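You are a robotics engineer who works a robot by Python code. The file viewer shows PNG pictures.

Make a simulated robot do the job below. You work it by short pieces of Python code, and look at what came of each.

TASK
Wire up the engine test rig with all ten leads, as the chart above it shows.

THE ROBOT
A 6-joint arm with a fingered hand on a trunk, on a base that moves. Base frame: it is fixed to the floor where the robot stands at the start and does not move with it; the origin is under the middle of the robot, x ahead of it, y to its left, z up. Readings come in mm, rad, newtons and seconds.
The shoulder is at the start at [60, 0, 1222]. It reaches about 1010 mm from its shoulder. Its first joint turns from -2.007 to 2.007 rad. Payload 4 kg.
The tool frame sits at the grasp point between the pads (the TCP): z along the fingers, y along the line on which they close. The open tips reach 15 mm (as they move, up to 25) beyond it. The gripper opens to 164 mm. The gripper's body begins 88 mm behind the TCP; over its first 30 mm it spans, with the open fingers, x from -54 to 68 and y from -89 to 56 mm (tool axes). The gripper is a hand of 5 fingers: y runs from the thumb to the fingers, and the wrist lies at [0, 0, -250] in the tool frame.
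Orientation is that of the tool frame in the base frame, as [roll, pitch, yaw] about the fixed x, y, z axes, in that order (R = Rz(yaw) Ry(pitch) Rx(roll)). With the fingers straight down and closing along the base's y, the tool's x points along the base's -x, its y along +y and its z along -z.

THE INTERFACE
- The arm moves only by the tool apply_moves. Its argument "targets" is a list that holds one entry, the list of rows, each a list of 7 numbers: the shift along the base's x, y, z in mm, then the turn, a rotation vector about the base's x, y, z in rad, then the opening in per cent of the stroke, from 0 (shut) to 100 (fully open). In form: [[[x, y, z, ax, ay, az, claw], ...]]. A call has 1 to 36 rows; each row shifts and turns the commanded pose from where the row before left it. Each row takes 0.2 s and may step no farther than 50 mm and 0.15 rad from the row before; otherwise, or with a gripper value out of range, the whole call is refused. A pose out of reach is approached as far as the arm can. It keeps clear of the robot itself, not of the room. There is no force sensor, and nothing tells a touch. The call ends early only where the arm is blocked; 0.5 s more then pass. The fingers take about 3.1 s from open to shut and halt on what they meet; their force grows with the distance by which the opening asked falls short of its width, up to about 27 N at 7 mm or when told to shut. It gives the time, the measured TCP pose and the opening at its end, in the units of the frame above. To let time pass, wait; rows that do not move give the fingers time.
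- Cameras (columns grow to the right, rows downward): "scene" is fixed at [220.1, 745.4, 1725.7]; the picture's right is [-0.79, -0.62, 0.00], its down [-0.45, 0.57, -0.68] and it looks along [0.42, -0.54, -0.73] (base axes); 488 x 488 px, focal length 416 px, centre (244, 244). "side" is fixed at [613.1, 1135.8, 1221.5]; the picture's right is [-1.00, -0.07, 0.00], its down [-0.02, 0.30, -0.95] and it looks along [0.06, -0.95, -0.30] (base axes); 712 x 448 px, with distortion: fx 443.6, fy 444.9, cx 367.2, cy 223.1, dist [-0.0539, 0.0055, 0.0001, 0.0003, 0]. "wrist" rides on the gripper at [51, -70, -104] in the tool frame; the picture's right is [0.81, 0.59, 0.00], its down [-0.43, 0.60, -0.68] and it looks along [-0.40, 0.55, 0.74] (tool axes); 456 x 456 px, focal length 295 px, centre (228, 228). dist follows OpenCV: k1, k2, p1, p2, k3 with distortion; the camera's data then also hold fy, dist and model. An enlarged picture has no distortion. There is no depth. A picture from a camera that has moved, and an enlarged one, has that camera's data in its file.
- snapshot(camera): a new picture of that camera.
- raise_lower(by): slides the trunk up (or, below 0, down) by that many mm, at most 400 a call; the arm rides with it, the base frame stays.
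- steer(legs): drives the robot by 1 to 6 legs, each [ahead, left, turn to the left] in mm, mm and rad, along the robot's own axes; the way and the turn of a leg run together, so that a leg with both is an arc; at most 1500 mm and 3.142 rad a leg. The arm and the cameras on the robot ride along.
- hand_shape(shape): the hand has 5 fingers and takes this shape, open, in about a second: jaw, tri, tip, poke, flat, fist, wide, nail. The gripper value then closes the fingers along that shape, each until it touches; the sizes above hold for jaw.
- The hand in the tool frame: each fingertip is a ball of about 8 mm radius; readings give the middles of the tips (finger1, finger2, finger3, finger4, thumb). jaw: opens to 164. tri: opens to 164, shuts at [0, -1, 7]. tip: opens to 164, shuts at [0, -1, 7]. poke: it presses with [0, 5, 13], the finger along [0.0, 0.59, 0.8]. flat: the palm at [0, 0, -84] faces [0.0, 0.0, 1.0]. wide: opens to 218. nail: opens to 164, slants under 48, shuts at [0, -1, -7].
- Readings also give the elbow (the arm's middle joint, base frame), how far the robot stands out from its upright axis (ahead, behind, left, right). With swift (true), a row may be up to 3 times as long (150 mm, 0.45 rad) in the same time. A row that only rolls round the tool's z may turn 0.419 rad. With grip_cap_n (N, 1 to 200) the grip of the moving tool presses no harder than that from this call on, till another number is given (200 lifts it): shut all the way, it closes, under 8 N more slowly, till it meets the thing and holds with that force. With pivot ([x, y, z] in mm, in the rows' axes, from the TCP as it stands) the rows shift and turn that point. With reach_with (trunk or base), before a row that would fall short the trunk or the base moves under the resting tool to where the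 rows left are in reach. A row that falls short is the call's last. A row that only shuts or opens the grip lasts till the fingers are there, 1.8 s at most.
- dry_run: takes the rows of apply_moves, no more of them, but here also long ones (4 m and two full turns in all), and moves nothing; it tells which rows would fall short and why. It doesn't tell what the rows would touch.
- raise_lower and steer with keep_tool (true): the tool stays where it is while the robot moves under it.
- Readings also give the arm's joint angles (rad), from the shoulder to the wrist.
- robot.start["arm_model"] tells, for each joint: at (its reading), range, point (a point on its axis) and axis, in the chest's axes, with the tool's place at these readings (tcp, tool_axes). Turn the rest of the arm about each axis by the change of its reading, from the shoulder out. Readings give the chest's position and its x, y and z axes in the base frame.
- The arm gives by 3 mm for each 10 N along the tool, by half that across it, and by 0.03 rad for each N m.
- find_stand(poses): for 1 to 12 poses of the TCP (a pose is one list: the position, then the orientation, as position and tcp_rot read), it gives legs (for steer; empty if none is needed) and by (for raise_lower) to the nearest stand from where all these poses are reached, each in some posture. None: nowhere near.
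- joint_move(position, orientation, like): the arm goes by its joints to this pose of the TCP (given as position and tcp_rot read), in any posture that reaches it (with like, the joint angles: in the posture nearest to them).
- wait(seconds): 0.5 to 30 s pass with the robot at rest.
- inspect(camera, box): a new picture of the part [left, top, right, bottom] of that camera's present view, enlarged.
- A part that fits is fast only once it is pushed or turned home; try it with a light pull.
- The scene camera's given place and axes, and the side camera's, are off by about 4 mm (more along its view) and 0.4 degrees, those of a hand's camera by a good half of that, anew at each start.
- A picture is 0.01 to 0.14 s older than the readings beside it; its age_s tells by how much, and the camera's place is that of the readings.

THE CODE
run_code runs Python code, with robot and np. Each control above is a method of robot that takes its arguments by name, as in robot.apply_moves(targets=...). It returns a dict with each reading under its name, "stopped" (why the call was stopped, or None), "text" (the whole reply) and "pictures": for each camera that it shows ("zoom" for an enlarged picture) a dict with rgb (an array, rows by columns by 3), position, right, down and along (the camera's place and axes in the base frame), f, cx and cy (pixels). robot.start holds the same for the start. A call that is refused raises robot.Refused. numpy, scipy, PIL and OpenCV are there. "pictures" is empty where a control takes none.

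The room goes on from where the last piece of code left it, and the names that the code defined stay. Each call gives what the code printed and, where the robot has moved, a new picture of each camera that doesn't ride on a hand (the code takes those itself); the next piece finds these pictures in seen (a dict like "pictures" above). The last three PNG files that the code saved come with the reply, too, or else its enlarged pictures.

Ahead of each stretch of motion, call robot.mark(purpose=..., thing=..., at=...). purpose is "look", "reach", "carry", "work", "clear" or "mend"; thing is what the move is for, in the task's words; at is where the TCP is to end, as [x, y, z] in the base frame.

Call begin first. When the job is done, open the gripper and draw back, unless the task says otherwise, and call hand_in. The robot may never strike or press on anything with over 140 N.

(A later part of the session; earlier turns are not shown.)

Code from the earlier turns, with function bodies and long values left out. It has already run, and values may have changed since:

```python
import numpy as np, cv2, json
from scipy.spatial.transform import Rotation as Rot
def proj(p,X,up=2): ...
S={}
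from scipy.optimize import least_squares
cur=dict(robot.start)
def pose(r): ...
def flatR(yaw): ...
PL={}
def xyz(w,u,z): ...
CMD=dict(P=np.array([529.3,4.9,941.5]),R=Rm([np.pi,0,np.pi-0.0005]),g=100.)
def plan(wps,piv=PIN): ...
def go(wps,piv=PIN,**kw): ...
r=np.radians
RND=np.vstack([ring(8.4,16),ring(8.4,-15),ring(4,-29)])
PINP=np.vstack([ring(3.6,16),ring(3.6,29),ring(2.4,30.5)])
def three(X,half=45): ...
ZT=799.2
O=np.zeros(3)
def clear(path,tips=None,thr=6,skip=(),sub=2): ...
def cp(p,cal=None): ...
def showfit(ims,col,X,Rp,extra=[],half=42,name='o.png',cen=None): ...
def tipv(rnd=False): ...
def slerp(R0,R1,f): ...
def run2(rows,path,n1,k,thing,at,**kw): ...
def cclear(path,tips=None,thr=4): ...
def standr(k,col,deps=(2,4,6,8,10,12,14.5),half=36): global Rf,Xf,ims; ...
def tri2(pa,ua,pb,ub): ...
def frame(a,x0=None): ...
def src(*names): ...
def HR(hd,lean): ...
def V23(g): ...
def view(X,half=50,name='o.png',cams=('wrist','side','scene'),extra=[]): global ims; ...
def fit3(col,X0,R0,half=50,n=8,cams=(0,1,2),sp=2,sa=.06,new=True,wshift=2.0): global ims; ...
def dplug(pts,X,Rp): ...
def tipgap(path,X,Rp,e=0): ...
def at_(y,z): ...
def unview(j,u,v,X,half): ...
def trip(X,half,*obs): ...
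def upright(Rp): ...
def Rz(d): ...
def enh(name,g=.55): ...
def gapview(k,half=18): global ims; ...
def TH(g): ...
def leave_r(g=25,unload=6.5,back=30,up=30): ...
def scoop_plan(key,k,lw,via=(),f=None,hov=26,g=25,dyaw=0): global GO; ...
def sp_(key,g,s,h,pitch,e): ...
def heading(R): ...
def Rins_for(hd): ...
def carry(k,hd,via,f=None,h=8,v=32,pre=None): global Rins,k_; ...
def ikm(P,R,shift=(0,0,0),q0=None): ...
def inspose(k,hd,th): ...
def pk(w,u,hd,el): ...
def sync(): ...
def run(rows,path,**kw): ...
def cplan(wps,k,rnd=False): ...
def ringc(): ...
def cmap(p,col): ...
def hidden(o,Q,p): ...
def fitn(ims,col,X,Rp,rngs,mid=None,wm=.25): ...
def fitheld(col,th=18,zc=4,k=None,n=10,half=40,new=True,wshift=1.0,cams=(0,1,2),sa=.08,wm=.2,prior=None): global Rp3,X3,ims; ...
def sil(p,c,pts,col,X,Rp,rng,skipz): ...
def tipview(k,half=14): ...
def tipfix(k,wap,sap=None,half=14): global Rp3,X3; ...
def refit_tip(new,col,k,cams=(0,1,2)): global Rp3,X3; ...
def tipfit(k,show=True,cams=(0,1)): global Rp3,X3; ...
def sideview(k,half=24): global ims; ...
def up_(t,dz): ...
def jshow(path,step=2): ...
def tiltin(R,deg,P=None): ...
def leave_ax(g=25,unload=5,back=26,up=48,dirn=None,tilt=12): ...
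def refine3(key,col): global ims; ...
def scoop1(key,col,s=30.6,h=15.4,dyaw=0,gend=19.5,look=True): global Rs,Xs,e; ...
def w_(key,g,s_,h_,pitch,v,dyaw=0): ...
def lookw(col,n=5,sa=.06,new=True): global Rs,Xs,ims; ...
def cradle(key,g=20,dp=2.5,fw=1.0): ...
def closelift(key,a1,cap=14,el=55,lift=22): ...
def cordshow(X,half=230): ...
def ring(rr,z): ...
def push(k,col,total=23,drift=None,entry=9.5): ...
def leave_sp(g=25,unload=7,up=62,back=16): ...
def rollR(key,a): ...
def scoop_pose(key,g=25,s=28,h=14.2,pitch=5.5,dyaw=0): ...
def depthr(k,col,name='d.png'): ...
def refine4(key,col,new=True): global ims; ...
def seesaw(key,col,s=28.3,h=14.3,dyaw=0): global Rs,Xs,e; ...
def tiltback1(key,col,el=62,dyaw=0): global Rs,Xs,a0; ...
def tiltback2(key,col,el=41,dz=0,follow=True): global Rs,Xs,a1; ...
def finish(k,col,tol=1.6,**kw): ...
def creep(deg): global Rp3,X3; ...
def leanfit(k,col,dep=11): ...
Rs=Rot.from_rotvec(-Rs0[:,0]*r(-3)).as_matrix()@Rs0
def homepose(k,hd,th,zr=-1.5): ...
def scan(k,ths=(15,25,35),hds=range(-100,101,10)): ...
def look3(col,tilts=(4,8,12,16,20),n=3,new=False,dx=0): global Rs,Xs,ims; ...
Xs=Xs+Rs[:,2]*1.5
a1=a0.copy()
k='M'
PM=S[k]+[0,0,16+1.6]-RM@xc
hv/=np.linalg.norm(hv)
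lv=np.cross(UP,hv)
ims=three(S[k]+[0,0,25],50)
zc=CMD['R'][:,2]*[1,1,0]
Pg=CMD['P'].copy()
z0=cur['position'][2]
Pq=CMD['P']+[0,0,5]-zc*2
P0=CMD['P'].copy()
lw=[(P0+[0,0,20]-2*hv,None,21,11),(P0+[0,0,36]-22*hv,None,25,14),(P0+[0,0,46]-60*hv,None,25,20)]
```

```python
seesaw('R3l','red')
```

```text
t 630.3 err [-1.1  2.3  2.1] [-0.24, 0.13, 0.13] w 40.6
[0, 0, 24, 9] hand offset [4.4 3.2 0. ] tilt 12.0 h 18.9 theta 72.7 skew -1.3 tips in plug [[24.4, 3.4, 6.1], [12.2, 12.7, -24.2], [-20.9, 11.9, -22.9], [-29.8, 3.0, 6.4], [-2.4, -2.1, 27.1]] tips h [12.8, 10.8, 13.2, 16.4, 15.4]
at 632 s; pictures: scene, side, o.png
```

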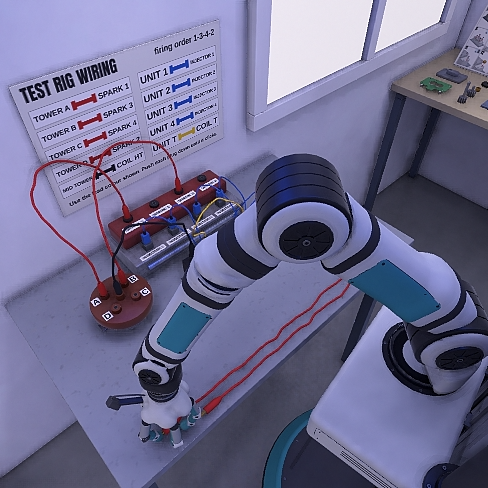

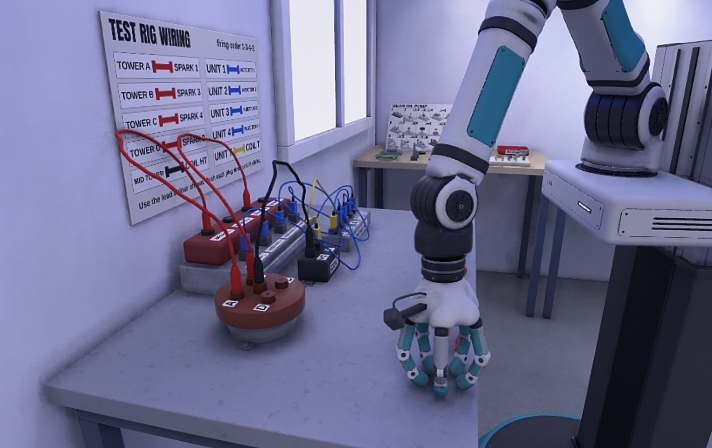

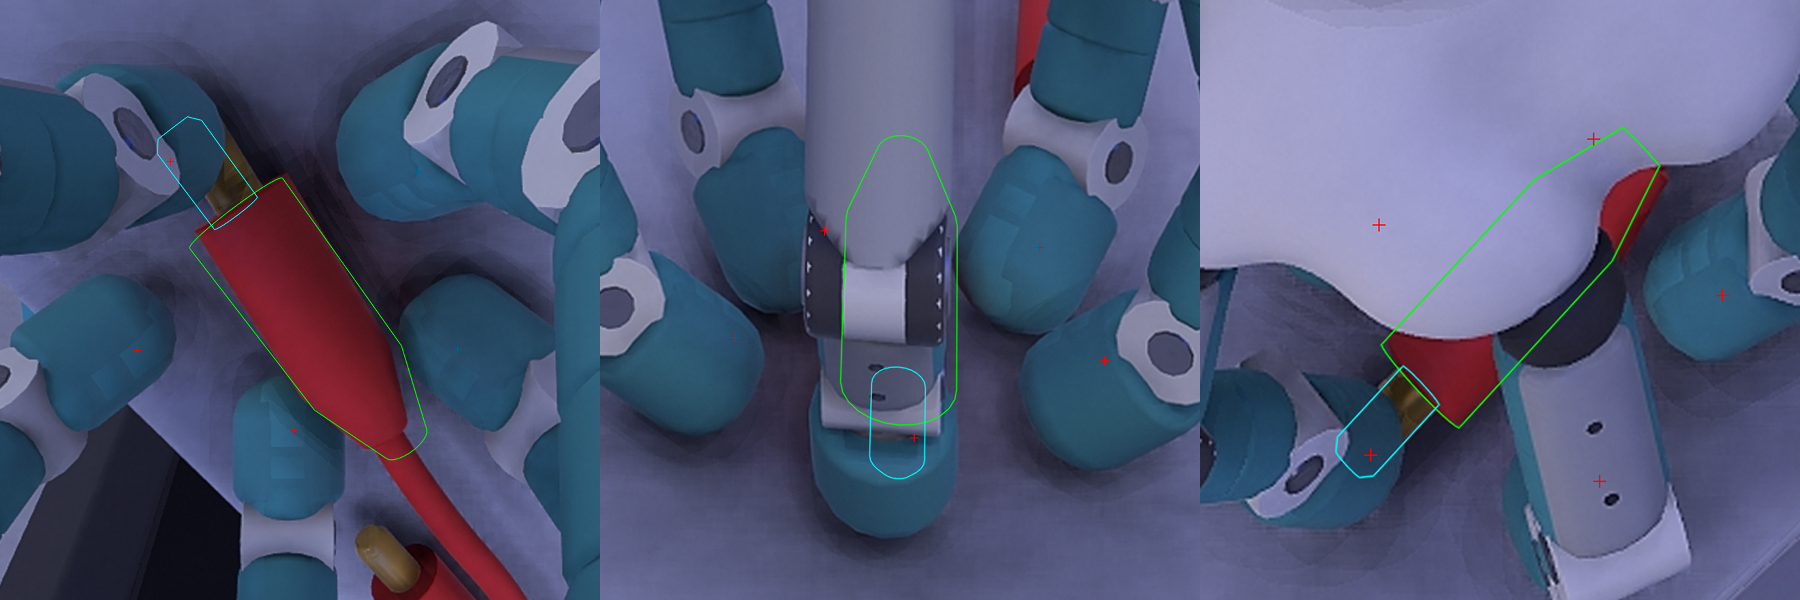

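```python
def lookt(key,col,tilts=(4,10,16,22),hfun=lambda t:8.0*np.cos(t)+16*np.sin(t),X0=None):
    global Xs,Rs
    p=ims[0];p.pop('shift',None);c=cp(p);P,R=pose(cur);X0=PL[key][0] if X0 is None else X0;res=[]
    def ps(x):
        R0=flatR(x[2]);return np.array([x[0],x[1],ZT+hfun(x[3])]),Rot.from_rotvec(-R0[:,0]*x[3]).as_matrix()@R0
    for t in tilts:
      for s in(-3,0,3):
        x=np.r_[(X0+s*flatR(PL[key][1])[:,2])[:2],PL[key][1],r(t)]
        for rng in(4,3,2,1.2,1):
            E=[e_ for e_ in(sil(p,c,RND,col,*ps(x),rng,-29),sil(p,c,PINP,'brass',*ps(x),rng,16)) if e_ is not None];xo=x.copy()
            if E: x=least_squares(lambda x:np.concatenate([((proj(c,e_[0]@ps(x)[1].T+ps(x)[0],1)-e_[2])*e_[1]).sum(1)/e_[3] for e_ in E]+[(x-xo)*[.03,.03,1,1]]),x,loss='cauchy',f_scale=max(.3,rng/4)).x
        n=sum(len(e_[0]) for e_ in(sil(p,c,RND,col,*ps(x),.35,-29),sil(p,c,PINP,'brass',*ps(x),.35,16)) if e_ is not None);res.append((n,x))
    res.sort(key=lambda t:-t[0]);print([(n,round(np.degrees(x[3]),1)) for n,x in res[:6]]);Xs,Rs=ps(res[0][1]);a=R.T@Rs[:,2]
    print('theta %.1f skew %.1f'%(np.degrees(np.arctan2(-a[1],a[2])),np.degrees(np.arcsin(a[0]))),'tips in plug',[(Rs.T@(P+R@t-Xs)).round(1).tolist() for t in np.array(cur['fingertips'])])
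    showfit(ims,col,Xs,Rs,[(P+R@t,(255,0,0)) for t in np.array(cur['fingertips'])],half=45)
lookt('R3l','red')
```

```text
[(133, np.float64(17.3)), (133, np.float64(17.3)), (133, np.float64(17.3)), (133, np.float64(17.3)), (133, np.float64(17.3)), (133, np.float64(17.3))]
theta 67.5 skew 1.7 tips in plug [[26.6, -2.7, 7.4], [15.4, 8.7, -22.7], [-17.6, 6.4, -23.1], [-27.5, -5.6, 4.8], [-0.9, -11.4, 26.4]]
at 632 s; pictures: o.png
```

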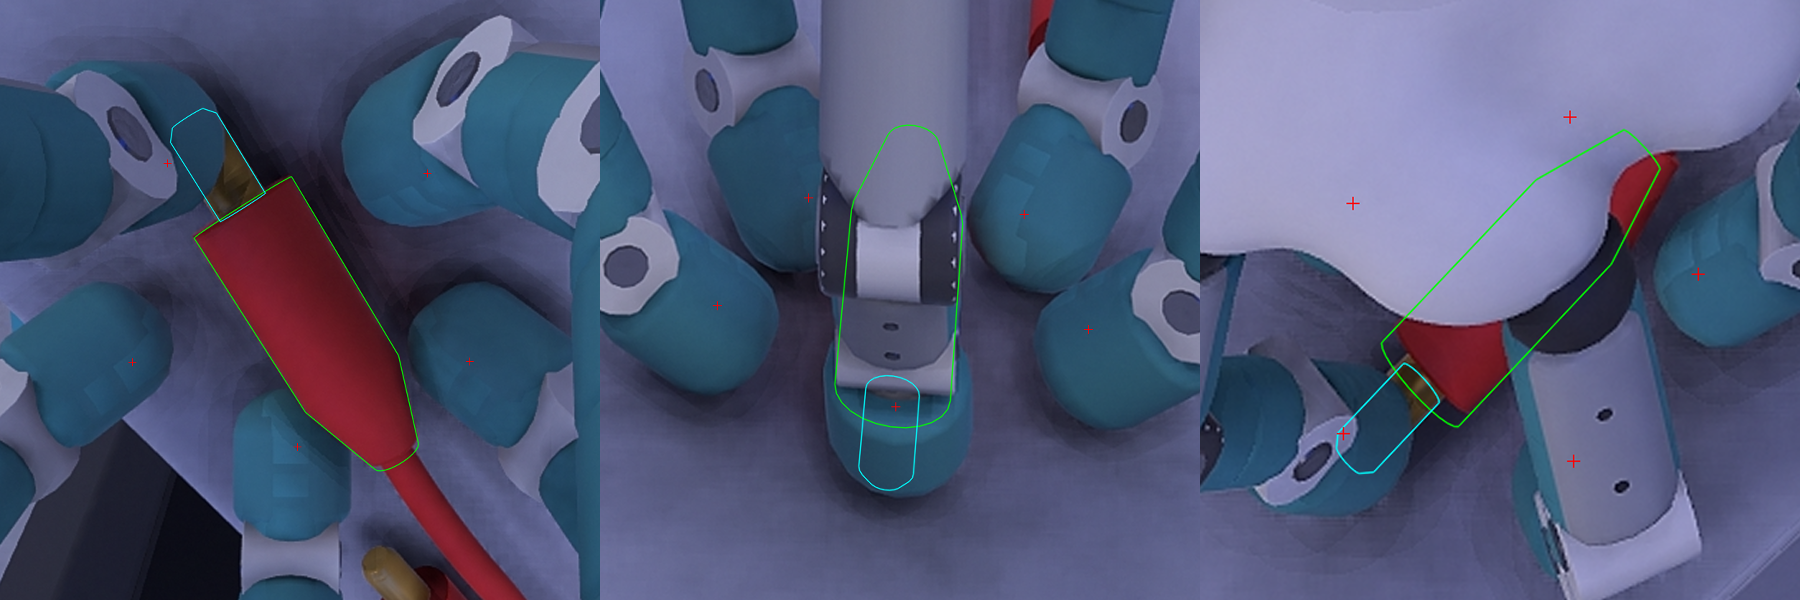

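```python
go(cradle('R3l',fw=1.0),O,grip_cap_n=8);print(cur['fingertips']);ims=three(Xs,50);lookt('R3l','red',tilts=(16,22,28),hfun=lambda t:max(8.0*np.cos(t)+16*np.sin(t),3.3*np.cos(t)+29.5*np.sin(t)))
```

```text
t 637.0 err [-0.9  2.5  2.8] [-0.2, 0.24, 0.36] w 32.9
[[16.6, -5.0, 3.7], [11.1, 15.1, 3.8], [-11.3, 14.8, 4.1], [-15.8, -5.3, 3.3], [-0.2, -21.5, 4.5]]
[(102, np.float64(32.2)), (102, np.float64(32.2)), (102, np.float64(32.2)), (102, np.float64(32.2)), (102, np.float64(32.2)), (102, np.float64(32.2))]
theta 50.1 skew 3.7 tips in plug [[15.1, -2.6, 8.9], [10.2, 10.2, -6.7], [-12.1, 9.7, -7.8], [-17.3, -4.0, 6.8], [-2.3, -13.0, 21.0]]
at 637 s; pictures: scene, side, o.png
```

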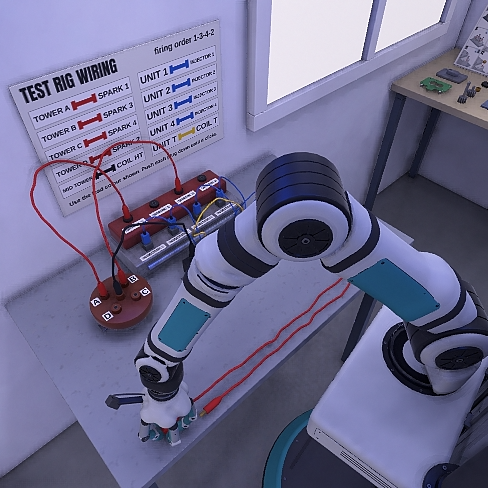

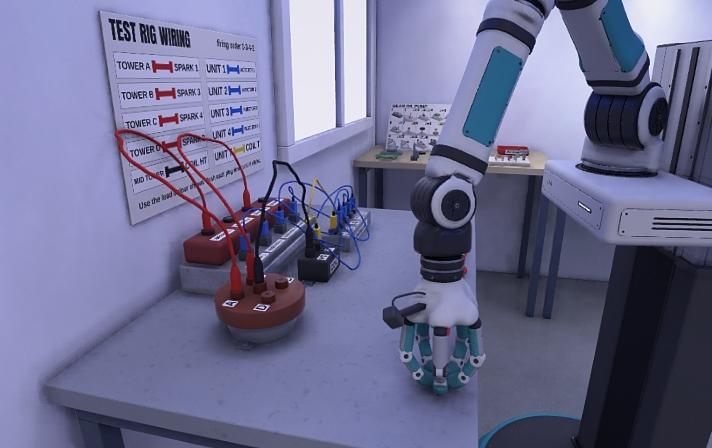

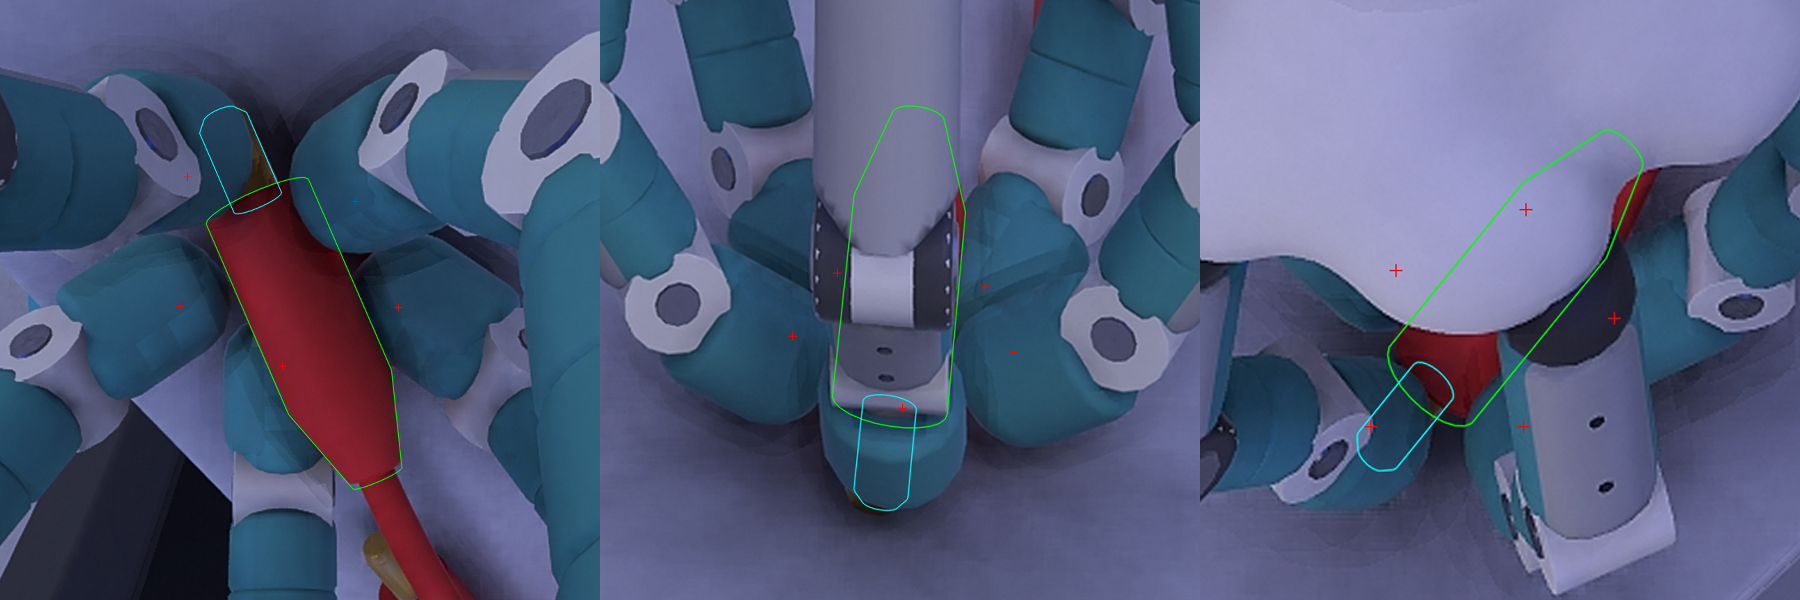

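```python
tiltback1('R3l','red',dyaw=-1)
```

```text
t 638.3 err [-1.1  2.2  1.3] [-0.42, -0.07, 0.05] w 33.4
[[22.1, -7.7, 6.3], [12.9, 18.0, 5.6], [-12.7, 18.6, 6.1], [-22.1, -7.7, 6.2], [-0.2, -23.3, 6.3]]
[6, 18, 101, 0] hand offset [-1.2  2.5  0. ] tilt 5.7 h 20.3 theta 56.9 skew 5.9 tips in plug [[20.9, -5.4, 12.5], [14.0, 8.1, -10.3], [-11.4, 8.8, -13.1], [-23.1, -5.4, 7.9], [-2.6, -13.9, 23.2]] tips h [23.6, 12.8, 13.3, 25.9, 31.9]
at 638 s; pictures: scene, side, o.png
```

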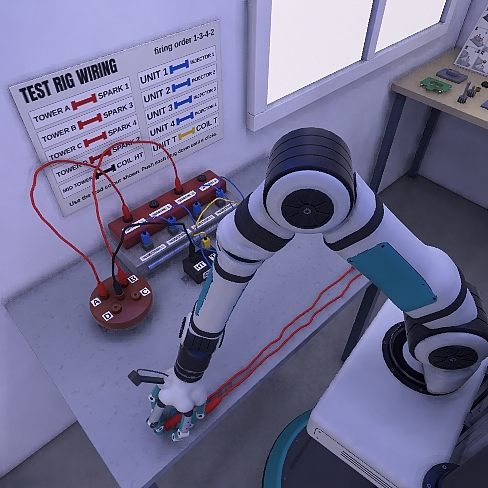

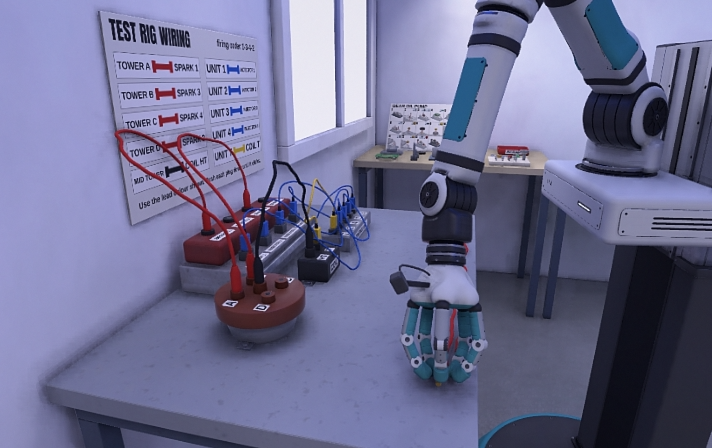

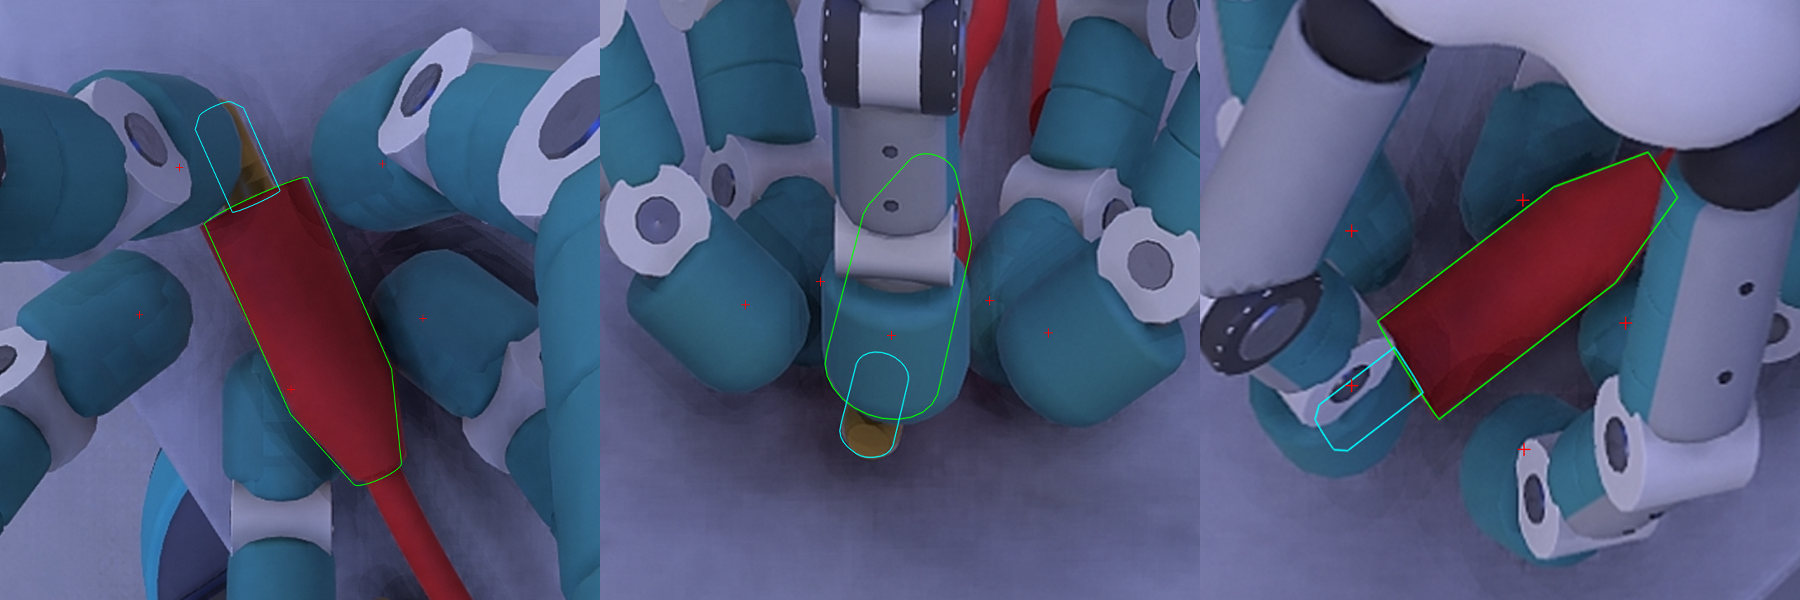

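```python
print(np.degrees(np.arctan2(Rs[1,2],Rs[0,2]))+9)
Rs=Rz(2)@Rs
tiltback2('R3l','red',el=41,dz=0)
```

```text
84.40431304071285
{} {} {'R4l': (-3.6, 'f3.3', 3)}
t 639.5 err [-0.4  1.2  1.3] [-0.38, -0.23, -0.05] w 31.8
[48, 20, 82, 43] hand offset [-1.3  1.9  0. ] tilt -1.0 h 19.5 theta 42.5 skew 3.1 tips in plug [[24.3, -12.9, 2.8], [16.5, 7.1, -15.4], [-11.7, 8.7, -17.7], [-22.1, -12.8, 0.6], [0.3, -25.0, 12.5]] tips h [31.2, 11.3, 11.1, 33.3, 44.6]
at 640 s; pictures: scene, side, o.png
```

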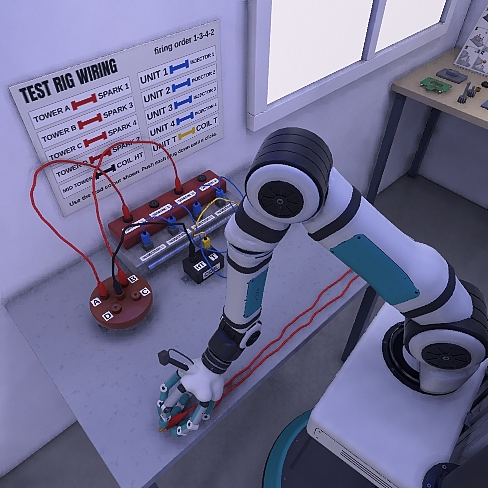

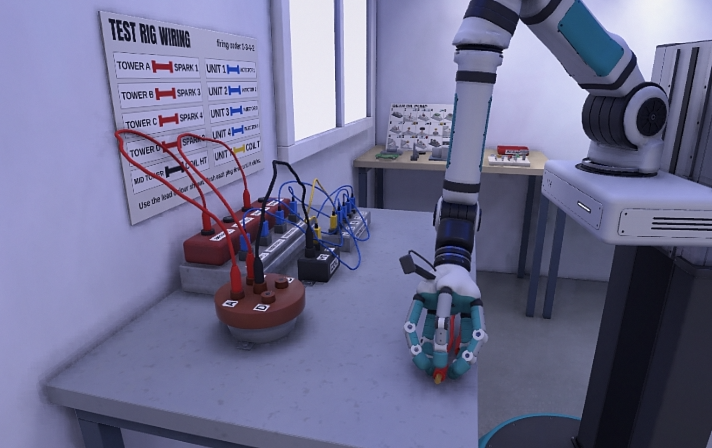

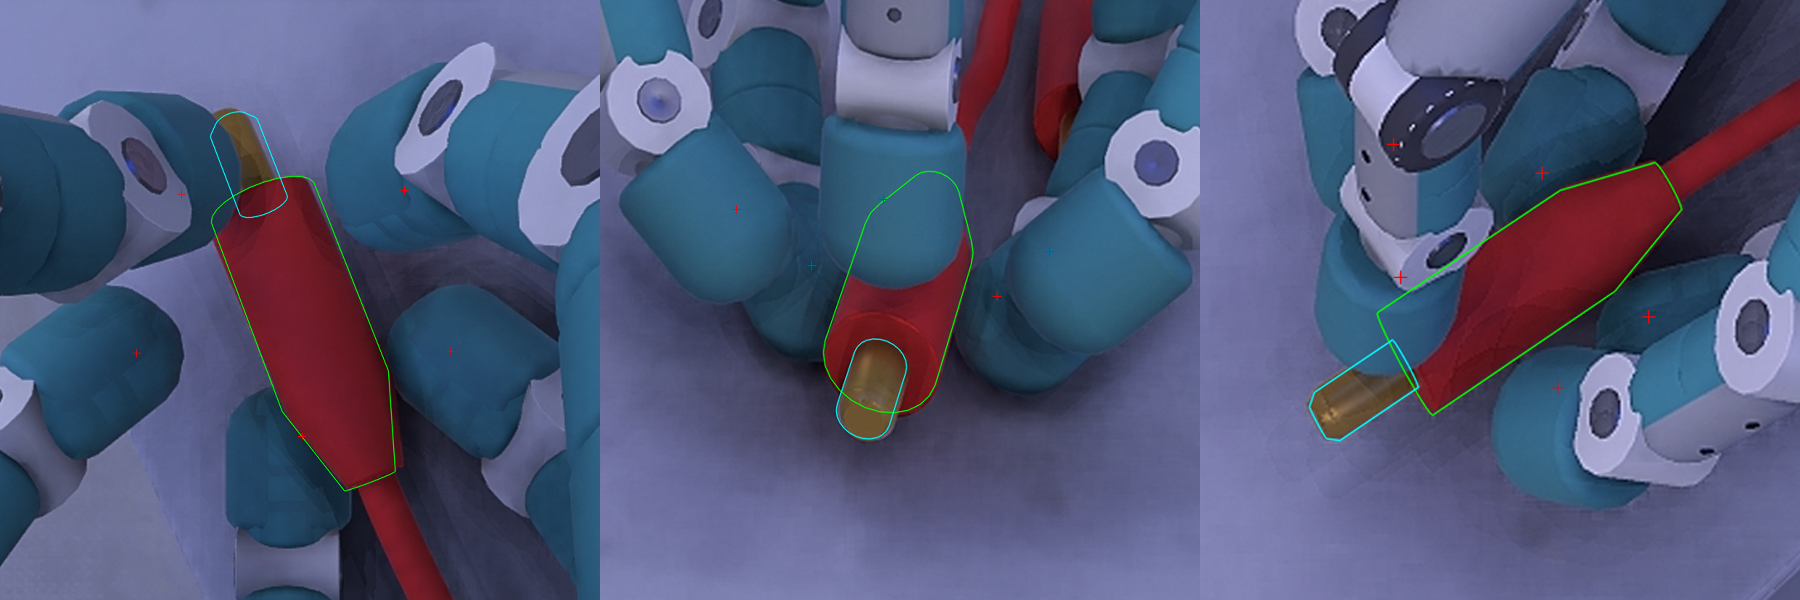

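```python
closelift('R3l',a1,el=56,lift=30);fitheld('red',28,6,wshift=0,n=12,sa=.15)
```

```text
t 641.1 err [-2.   2.8  0.5] [-0.38, -0.23, 0.06] w 28.3
[[12.8, -4.8, 2.0], [9.6, 11.0, 2.6], [-10.2, 12.4, 3.0], [-12.7, -5.5, 2.0], [0.4, -16.3, 3.2]]
t 642.2 err [-0.5  2.7  0.6] [-0.24, -0.06, 0.16] w 28.0
[[13.0, -4.3, 1.7], [10.1, 11.5, 2.6], [-10.2, 12.4, 3.0], [-12.7, -5.5, 2.0], [-0.1, -14.8, 3.7]]
[53, 10, 29, 19, 41, 45] [444.8 687.3 844.9] [ 3.3 51.9] | [56, 12, 29, 18, 30, 44] [444.8 687.3 845. ] [ 3.3 52. ] | [51, 11, 28, 17, 36, 45] [444.8 687.3 845. ] [ 3.3 52. ] | 
theta 31.5 skew 0.1 tips in plug [[13.3, -5.3, -4.1], [10.4, 8.7, -11.6], [-9.9, 9.7, -11.7], [-12.4, -6.1, -3.2], [0.2, -13.2, 3.1]]
at 643 s; pictures: scene, side, o.png
```

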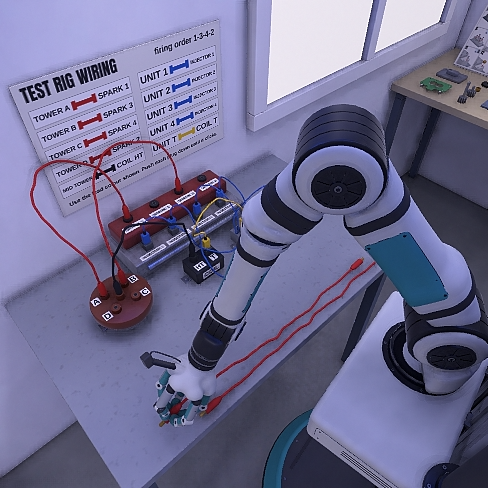

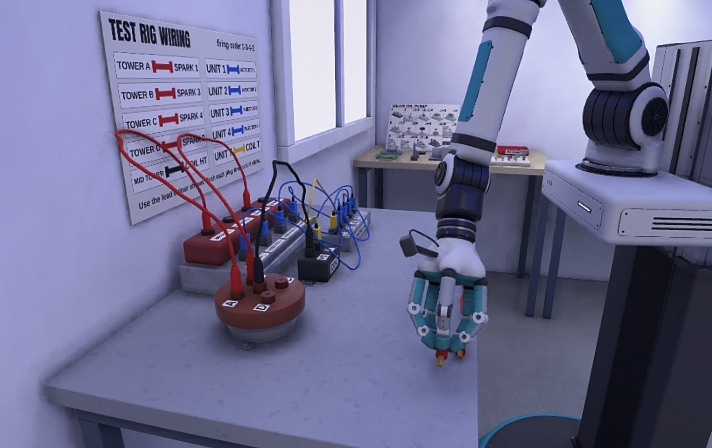

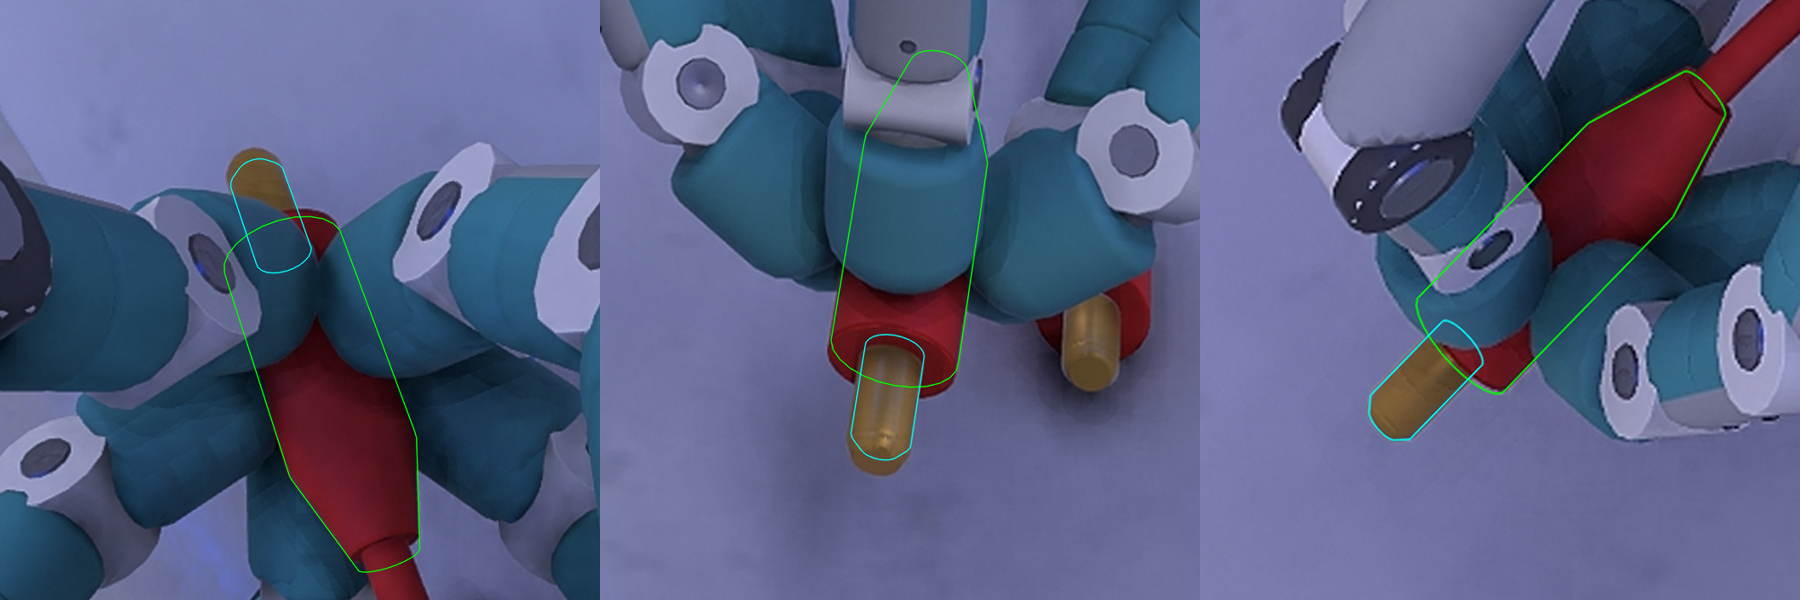

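```python
k='D';creep(3);t=np.array(cur['fingertips'])
for hd in(-60,-45,25,30,34,38,42):
    Rins=Rins_for(hd);pp=[(S[k]+[0,0,z]-Rins@tipv(True),Rins,0) for z in(-15,-5,10,30)];print(hd,clear(pp,t,7,skip=('sD',),sub=1),cclear(pp,t),ikm(*pp[0][:2])[0].round(0))
R0=CMD['R'].copy();Rins=Rins_for(36)
wps=[(xyz(490,680,905),slerp(R0,Rins,.25),None,30),(xyz(580,630,950),slerp(R0,Rins,.7),None,36),(xyz(665,585,945),Rins,None,32),(xyz(718,597,918),Rins,None,24),(S[k]+[0,0,12],Rins,None,13)]
rows,path=cplan(wps,k,True);jshow(path);n4=len(plan(wps[:3],tipv(True))[0]);print(n4)
```

```text
-60 {'pM/f2.5': (6.3, 0)} {} 17.0
-45 {} {} 28.0
25 {'pM/f3.5': (1.4, 0)} {'K/f3': (-4.7, 0), 'K/palm': (2.0, 3)} 48.0
30 {'pM/f3.5': (3.5, 0)} {'K/f3': (-5.4, 0), 'K/palm': (-1.0, 3)} 48.0
34 {'pM/f3.5': (5.3, 0)} {'K/f3': (-5.2, 0), 'K/palm': (-3.3, 3)} 48.0
38 {'pM/f4.5': (5.3, 0)} {'K/f3': (-4.4, 0), 'K/palm': (-5.2, 3)} 48.0
42 {'pM/f4.5': (3.0, 0)} {'K/f3': (-4.7, 0), 'K/palm': (-6.6, 3)} 49.0
25 rows; path {'pM/f4.5': (7.3, 24)} {'K/f3': (-1.8, 21), 'K/palm': (-0.5, 24)} | home {}
max step 11.0 at 0 J5 [25.0, 23.0, 24.0, 25.0, 26.0, 26.0, 25.0, 22.0, 19.0, 15.0, 16.0, 16.0, 16.0] J4 [95.0, 74.0, 54.0, 40.0, 29.0, 21.0, 14.0, 12.0, 12.0, 16.0, 17.0, 17.0, 18.0] J6 end -26.0 J3 max 132.0
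19
at 643 s; pictures: scene, side
```

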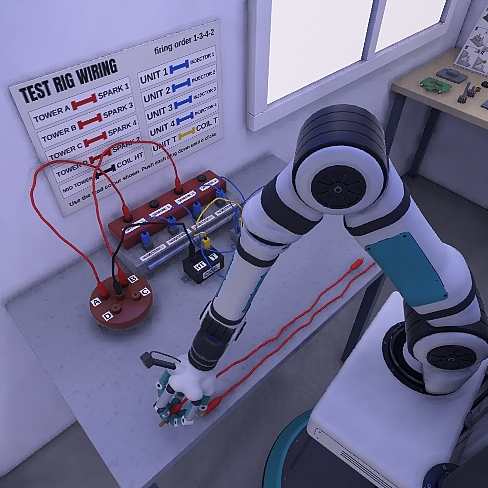

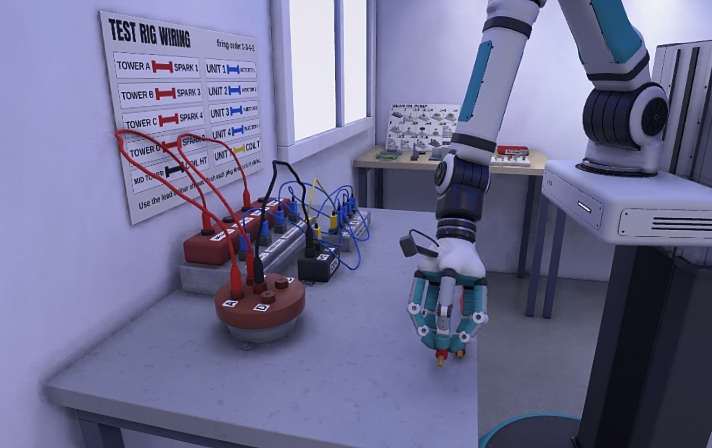

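```python
wps=[(xyz(490,685,905),slerp(R0,Rins,.25),None,30),(xyz(580,660,945),slerp(R0,Rins,.7),None,36),(xyz(670,632,935),Rins,None,32),(xyz(720,613,915),Rins,None,24),(S[k]+[0,0,12],Rins,None,13)]
rows,path=cplan(wps,k,True);n4=len(plan(wps[:3],tipv(True))[0])
run(rows[:n4],path[:n4]);print(cur['fingertips']);fitheld('red',prior=True,wshift=1.5,n=8)
```

```text
25 rows; path {'pM/f4.5': (7.3, 24)} {'K/palm': (-0.5, 24), 'K/f3': (0.2, 24)} | home {}
t 647.0 err [-1.1  1.2  0.8] [0.05, -0.42, -0.13] w 26.4
[[13.0, -4.3, 1.7], [10.2, 11.1, 3.0], [-10.2, 12.0, 4.0], [-13.4, -4.6, 3.2], [0.0, -13.8, 3.1]]
[43, 24, 60, 30, 0, 0] [668.9 636.8 936.4] [0.1 3.6] | [42, 22, 60, 32, 0, 0] [669.  636.8 936.4] [0.3 3.7] | [39, 24, 60, 30, 0, 0] [669.  636.8 936.4] [0.2 3.6] | 
theta 26.5 skew 3.0 tips in plug [[13.3, -4.6, -5.3], [10.8, 9.7, -11.1], [-9.6, 11.0, -11.7], [-13.2, -4.2, -5.2], [-0.0, -12.5, -0.5]]
at 647 s; pictures: scene, side, o.png
```

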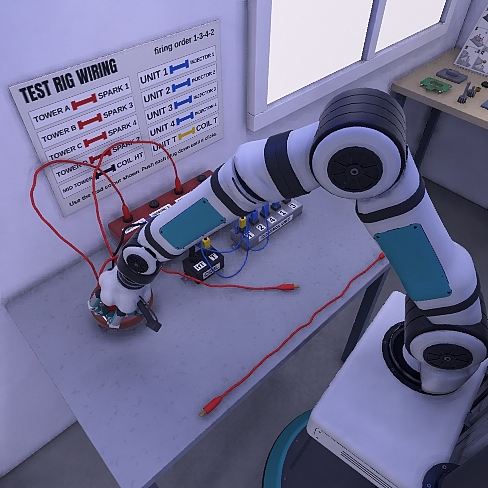

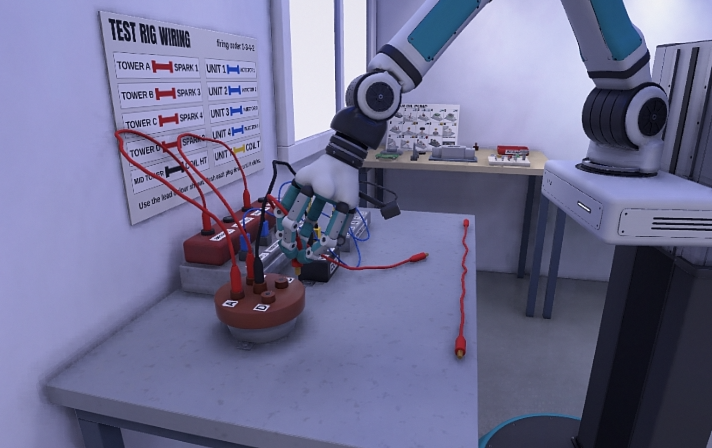

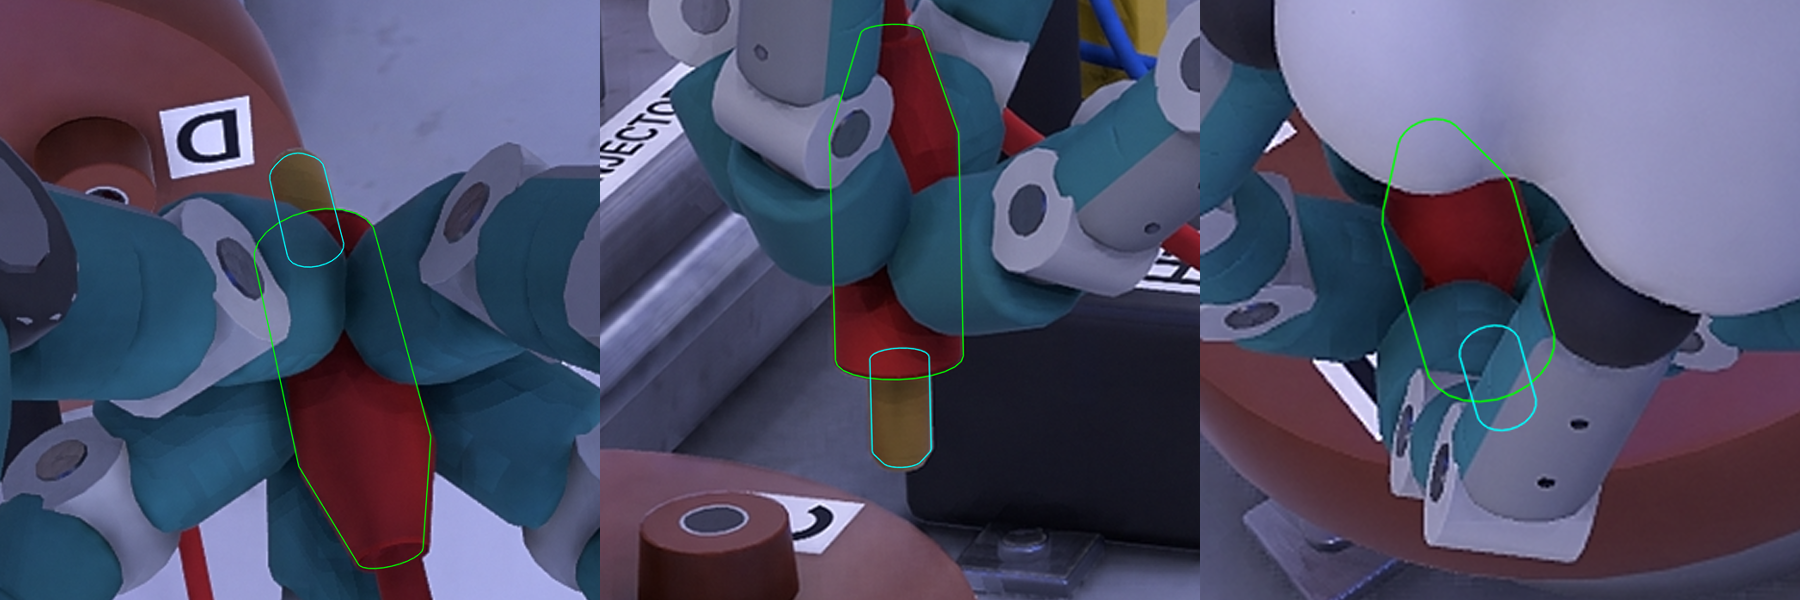

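```python
Rins=Rins_for(36)
rows,path=cplan([(xyz(720,613,914),Rins,None,26),(S[k]+[0,0,11],Rins,None,13)],k,True)
run(rows,path);print(cur['fingertips']);fitheld('red',k=k,prior=True,wm=.02,n=6);tipfit(k)
```

```text
6 rows; path {'pM/f4.6': (5.6, 5)} {'K/f3': (2.2, 5), 'K/palm': (0.3, 5)} | home {'pM/f3.5': (4.4, 0), 'pM/f4.6': (5.6, 0)}
t 648.7 err [-0.   3.7  0.5] [-0.19, -0.26, -0.06] w 26.3
[[13.0, -4.3, 1.7], [10.2, 11.1, 3.0], [-10.1, 10.9, 3.6], [-13.4, -4.6, 3.2], [0.0, -13.8, 3.1]]
wrist [ 1.1 -1.4] 0.21; side [-0.  -0.2] 0.21; scene no socket; 
[35, 12, 61, 38, 0, 0] [3.2 1.5 9.9] [1.7 2.4] | [35, 12, 62, 37, 0, 0] [3.2 1.5 9.9] [1.8 2.4] | [37, 12, 60, 37, 0, 0] [3.2 1.5 9.9] [1.7 2.4] | 
theta 23.4 skew 4.1 tips in plug [[16.1, -4.3, -6.0], [13.7, 10.3, -11.2], [-6.6, 10.4, -12.0], [-10.3, -4.0, -6.4], [2.8, -12.5, -1.9]]
tip-socket (w,u,z) [3.2 1.5 9.9] lean w,u deg [1.7 2.4] 
pin [21, 36] moved [ 0.1 -0.2 -0.7] tip-socket (w,u,z) [3.3 1.3 9.3] lean w,u deg [1.8 2.1]
at 651 s; pictures: scene, side, o.png, t.png
```

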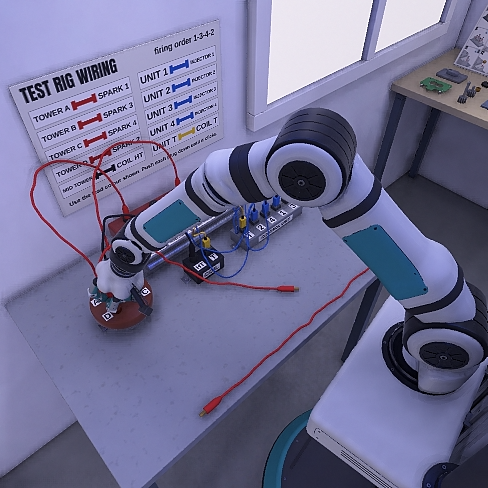

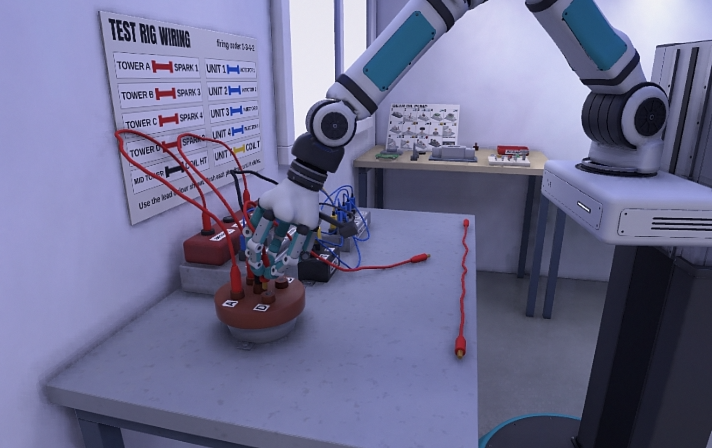

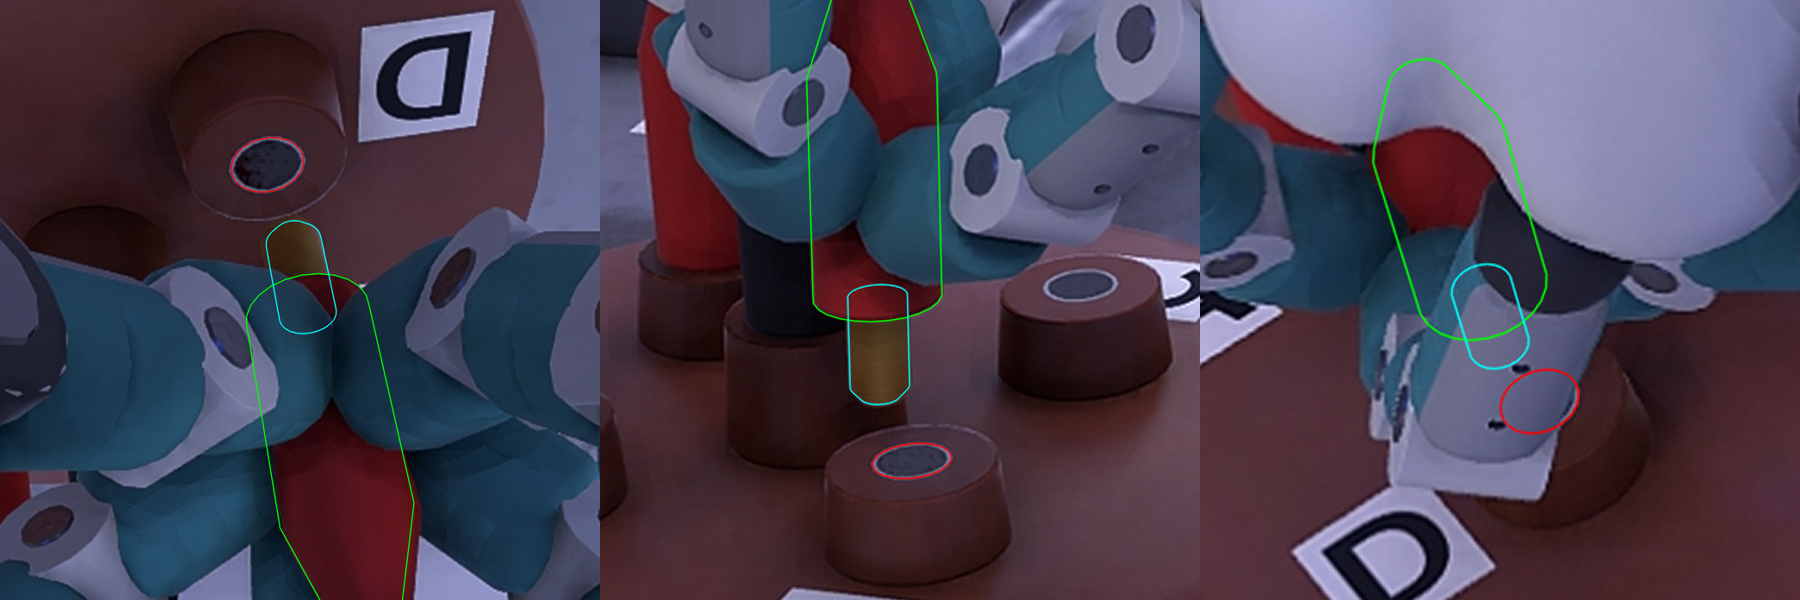

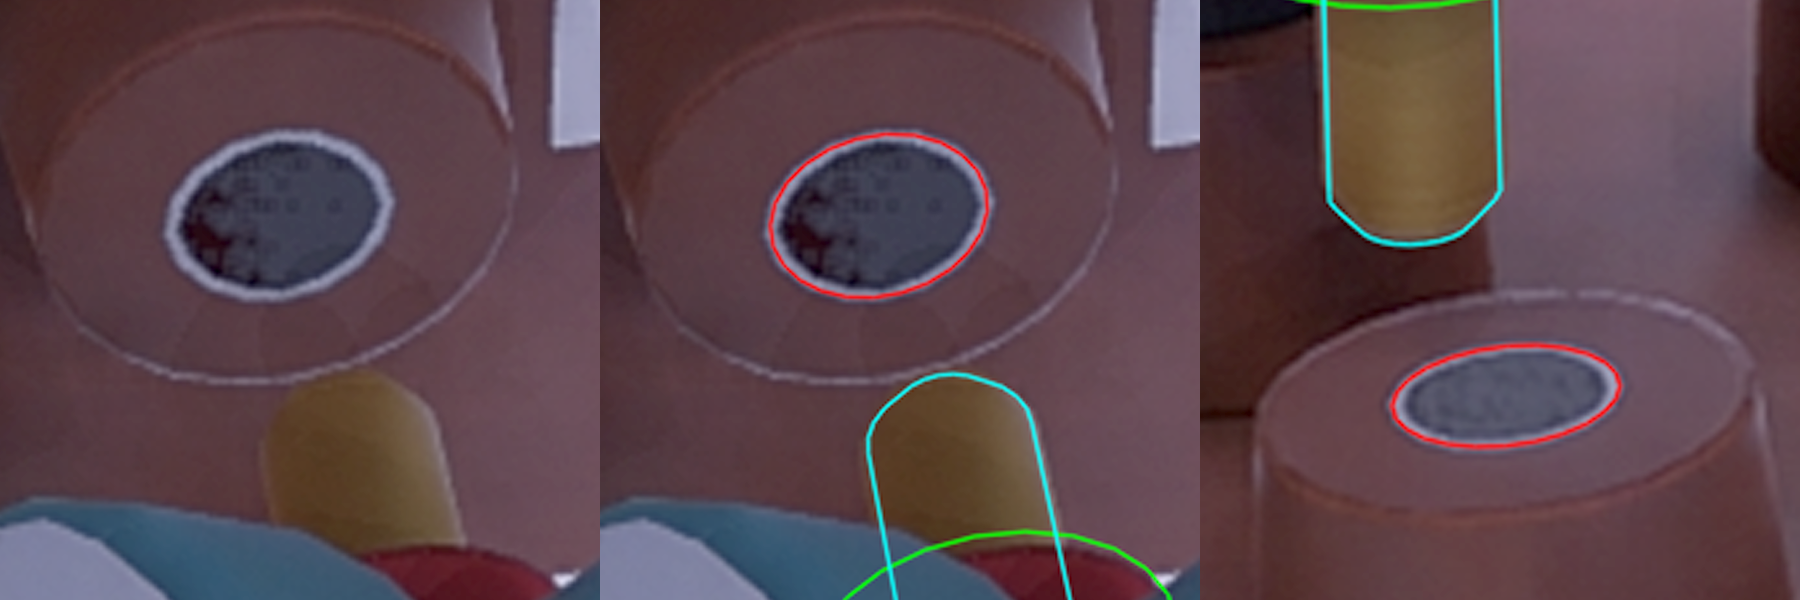

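```python
creep(1);finish(k,'red');leanfit(k,'red',14);
```

```text
clear {} home {'pM/f3.5': (5.2, 0)}
t 654.7 err [-0.3  2.9  2.2] [0.14, -0.3, -0.07] w 22.7
wrist [ 1.4 -1.3] 0.19; side [-0.  -0.2] 0.21; scene no socket; 
[26, 10, 53, 33, 0, 0] [2.3 1.8 4.5] [2.2 2.8] | [26, 8, 54, 32, 0, 0] [2.3 1.9 4.5] [2.2 2.9] | 
theta 19.3 skew 4.4 tips in plug [[15.2, -5.1, -7.0], [13.3, 9.4, -10.7], [-7.3, 9.9, -12.8], [-10.2, -5.3, -8.2], [2.8, -12.8, -4.6]]
tip-socket (w,u,z) [2.3 1.8 4.5] lean w,u deg [2.2 2.8] 
pin [21, 39] moved [ 0.2 -0.3 -0.7] tip-socket (w,u,z) [2.5 1.5 3.8] lean w,u deg [2.4 2.4] 
not pushed
[0, 0, 0] top leans (w,u) deg [0. 0.] depth -322.0
at 657 s; pictures: scene, side, o.png, t.png
```

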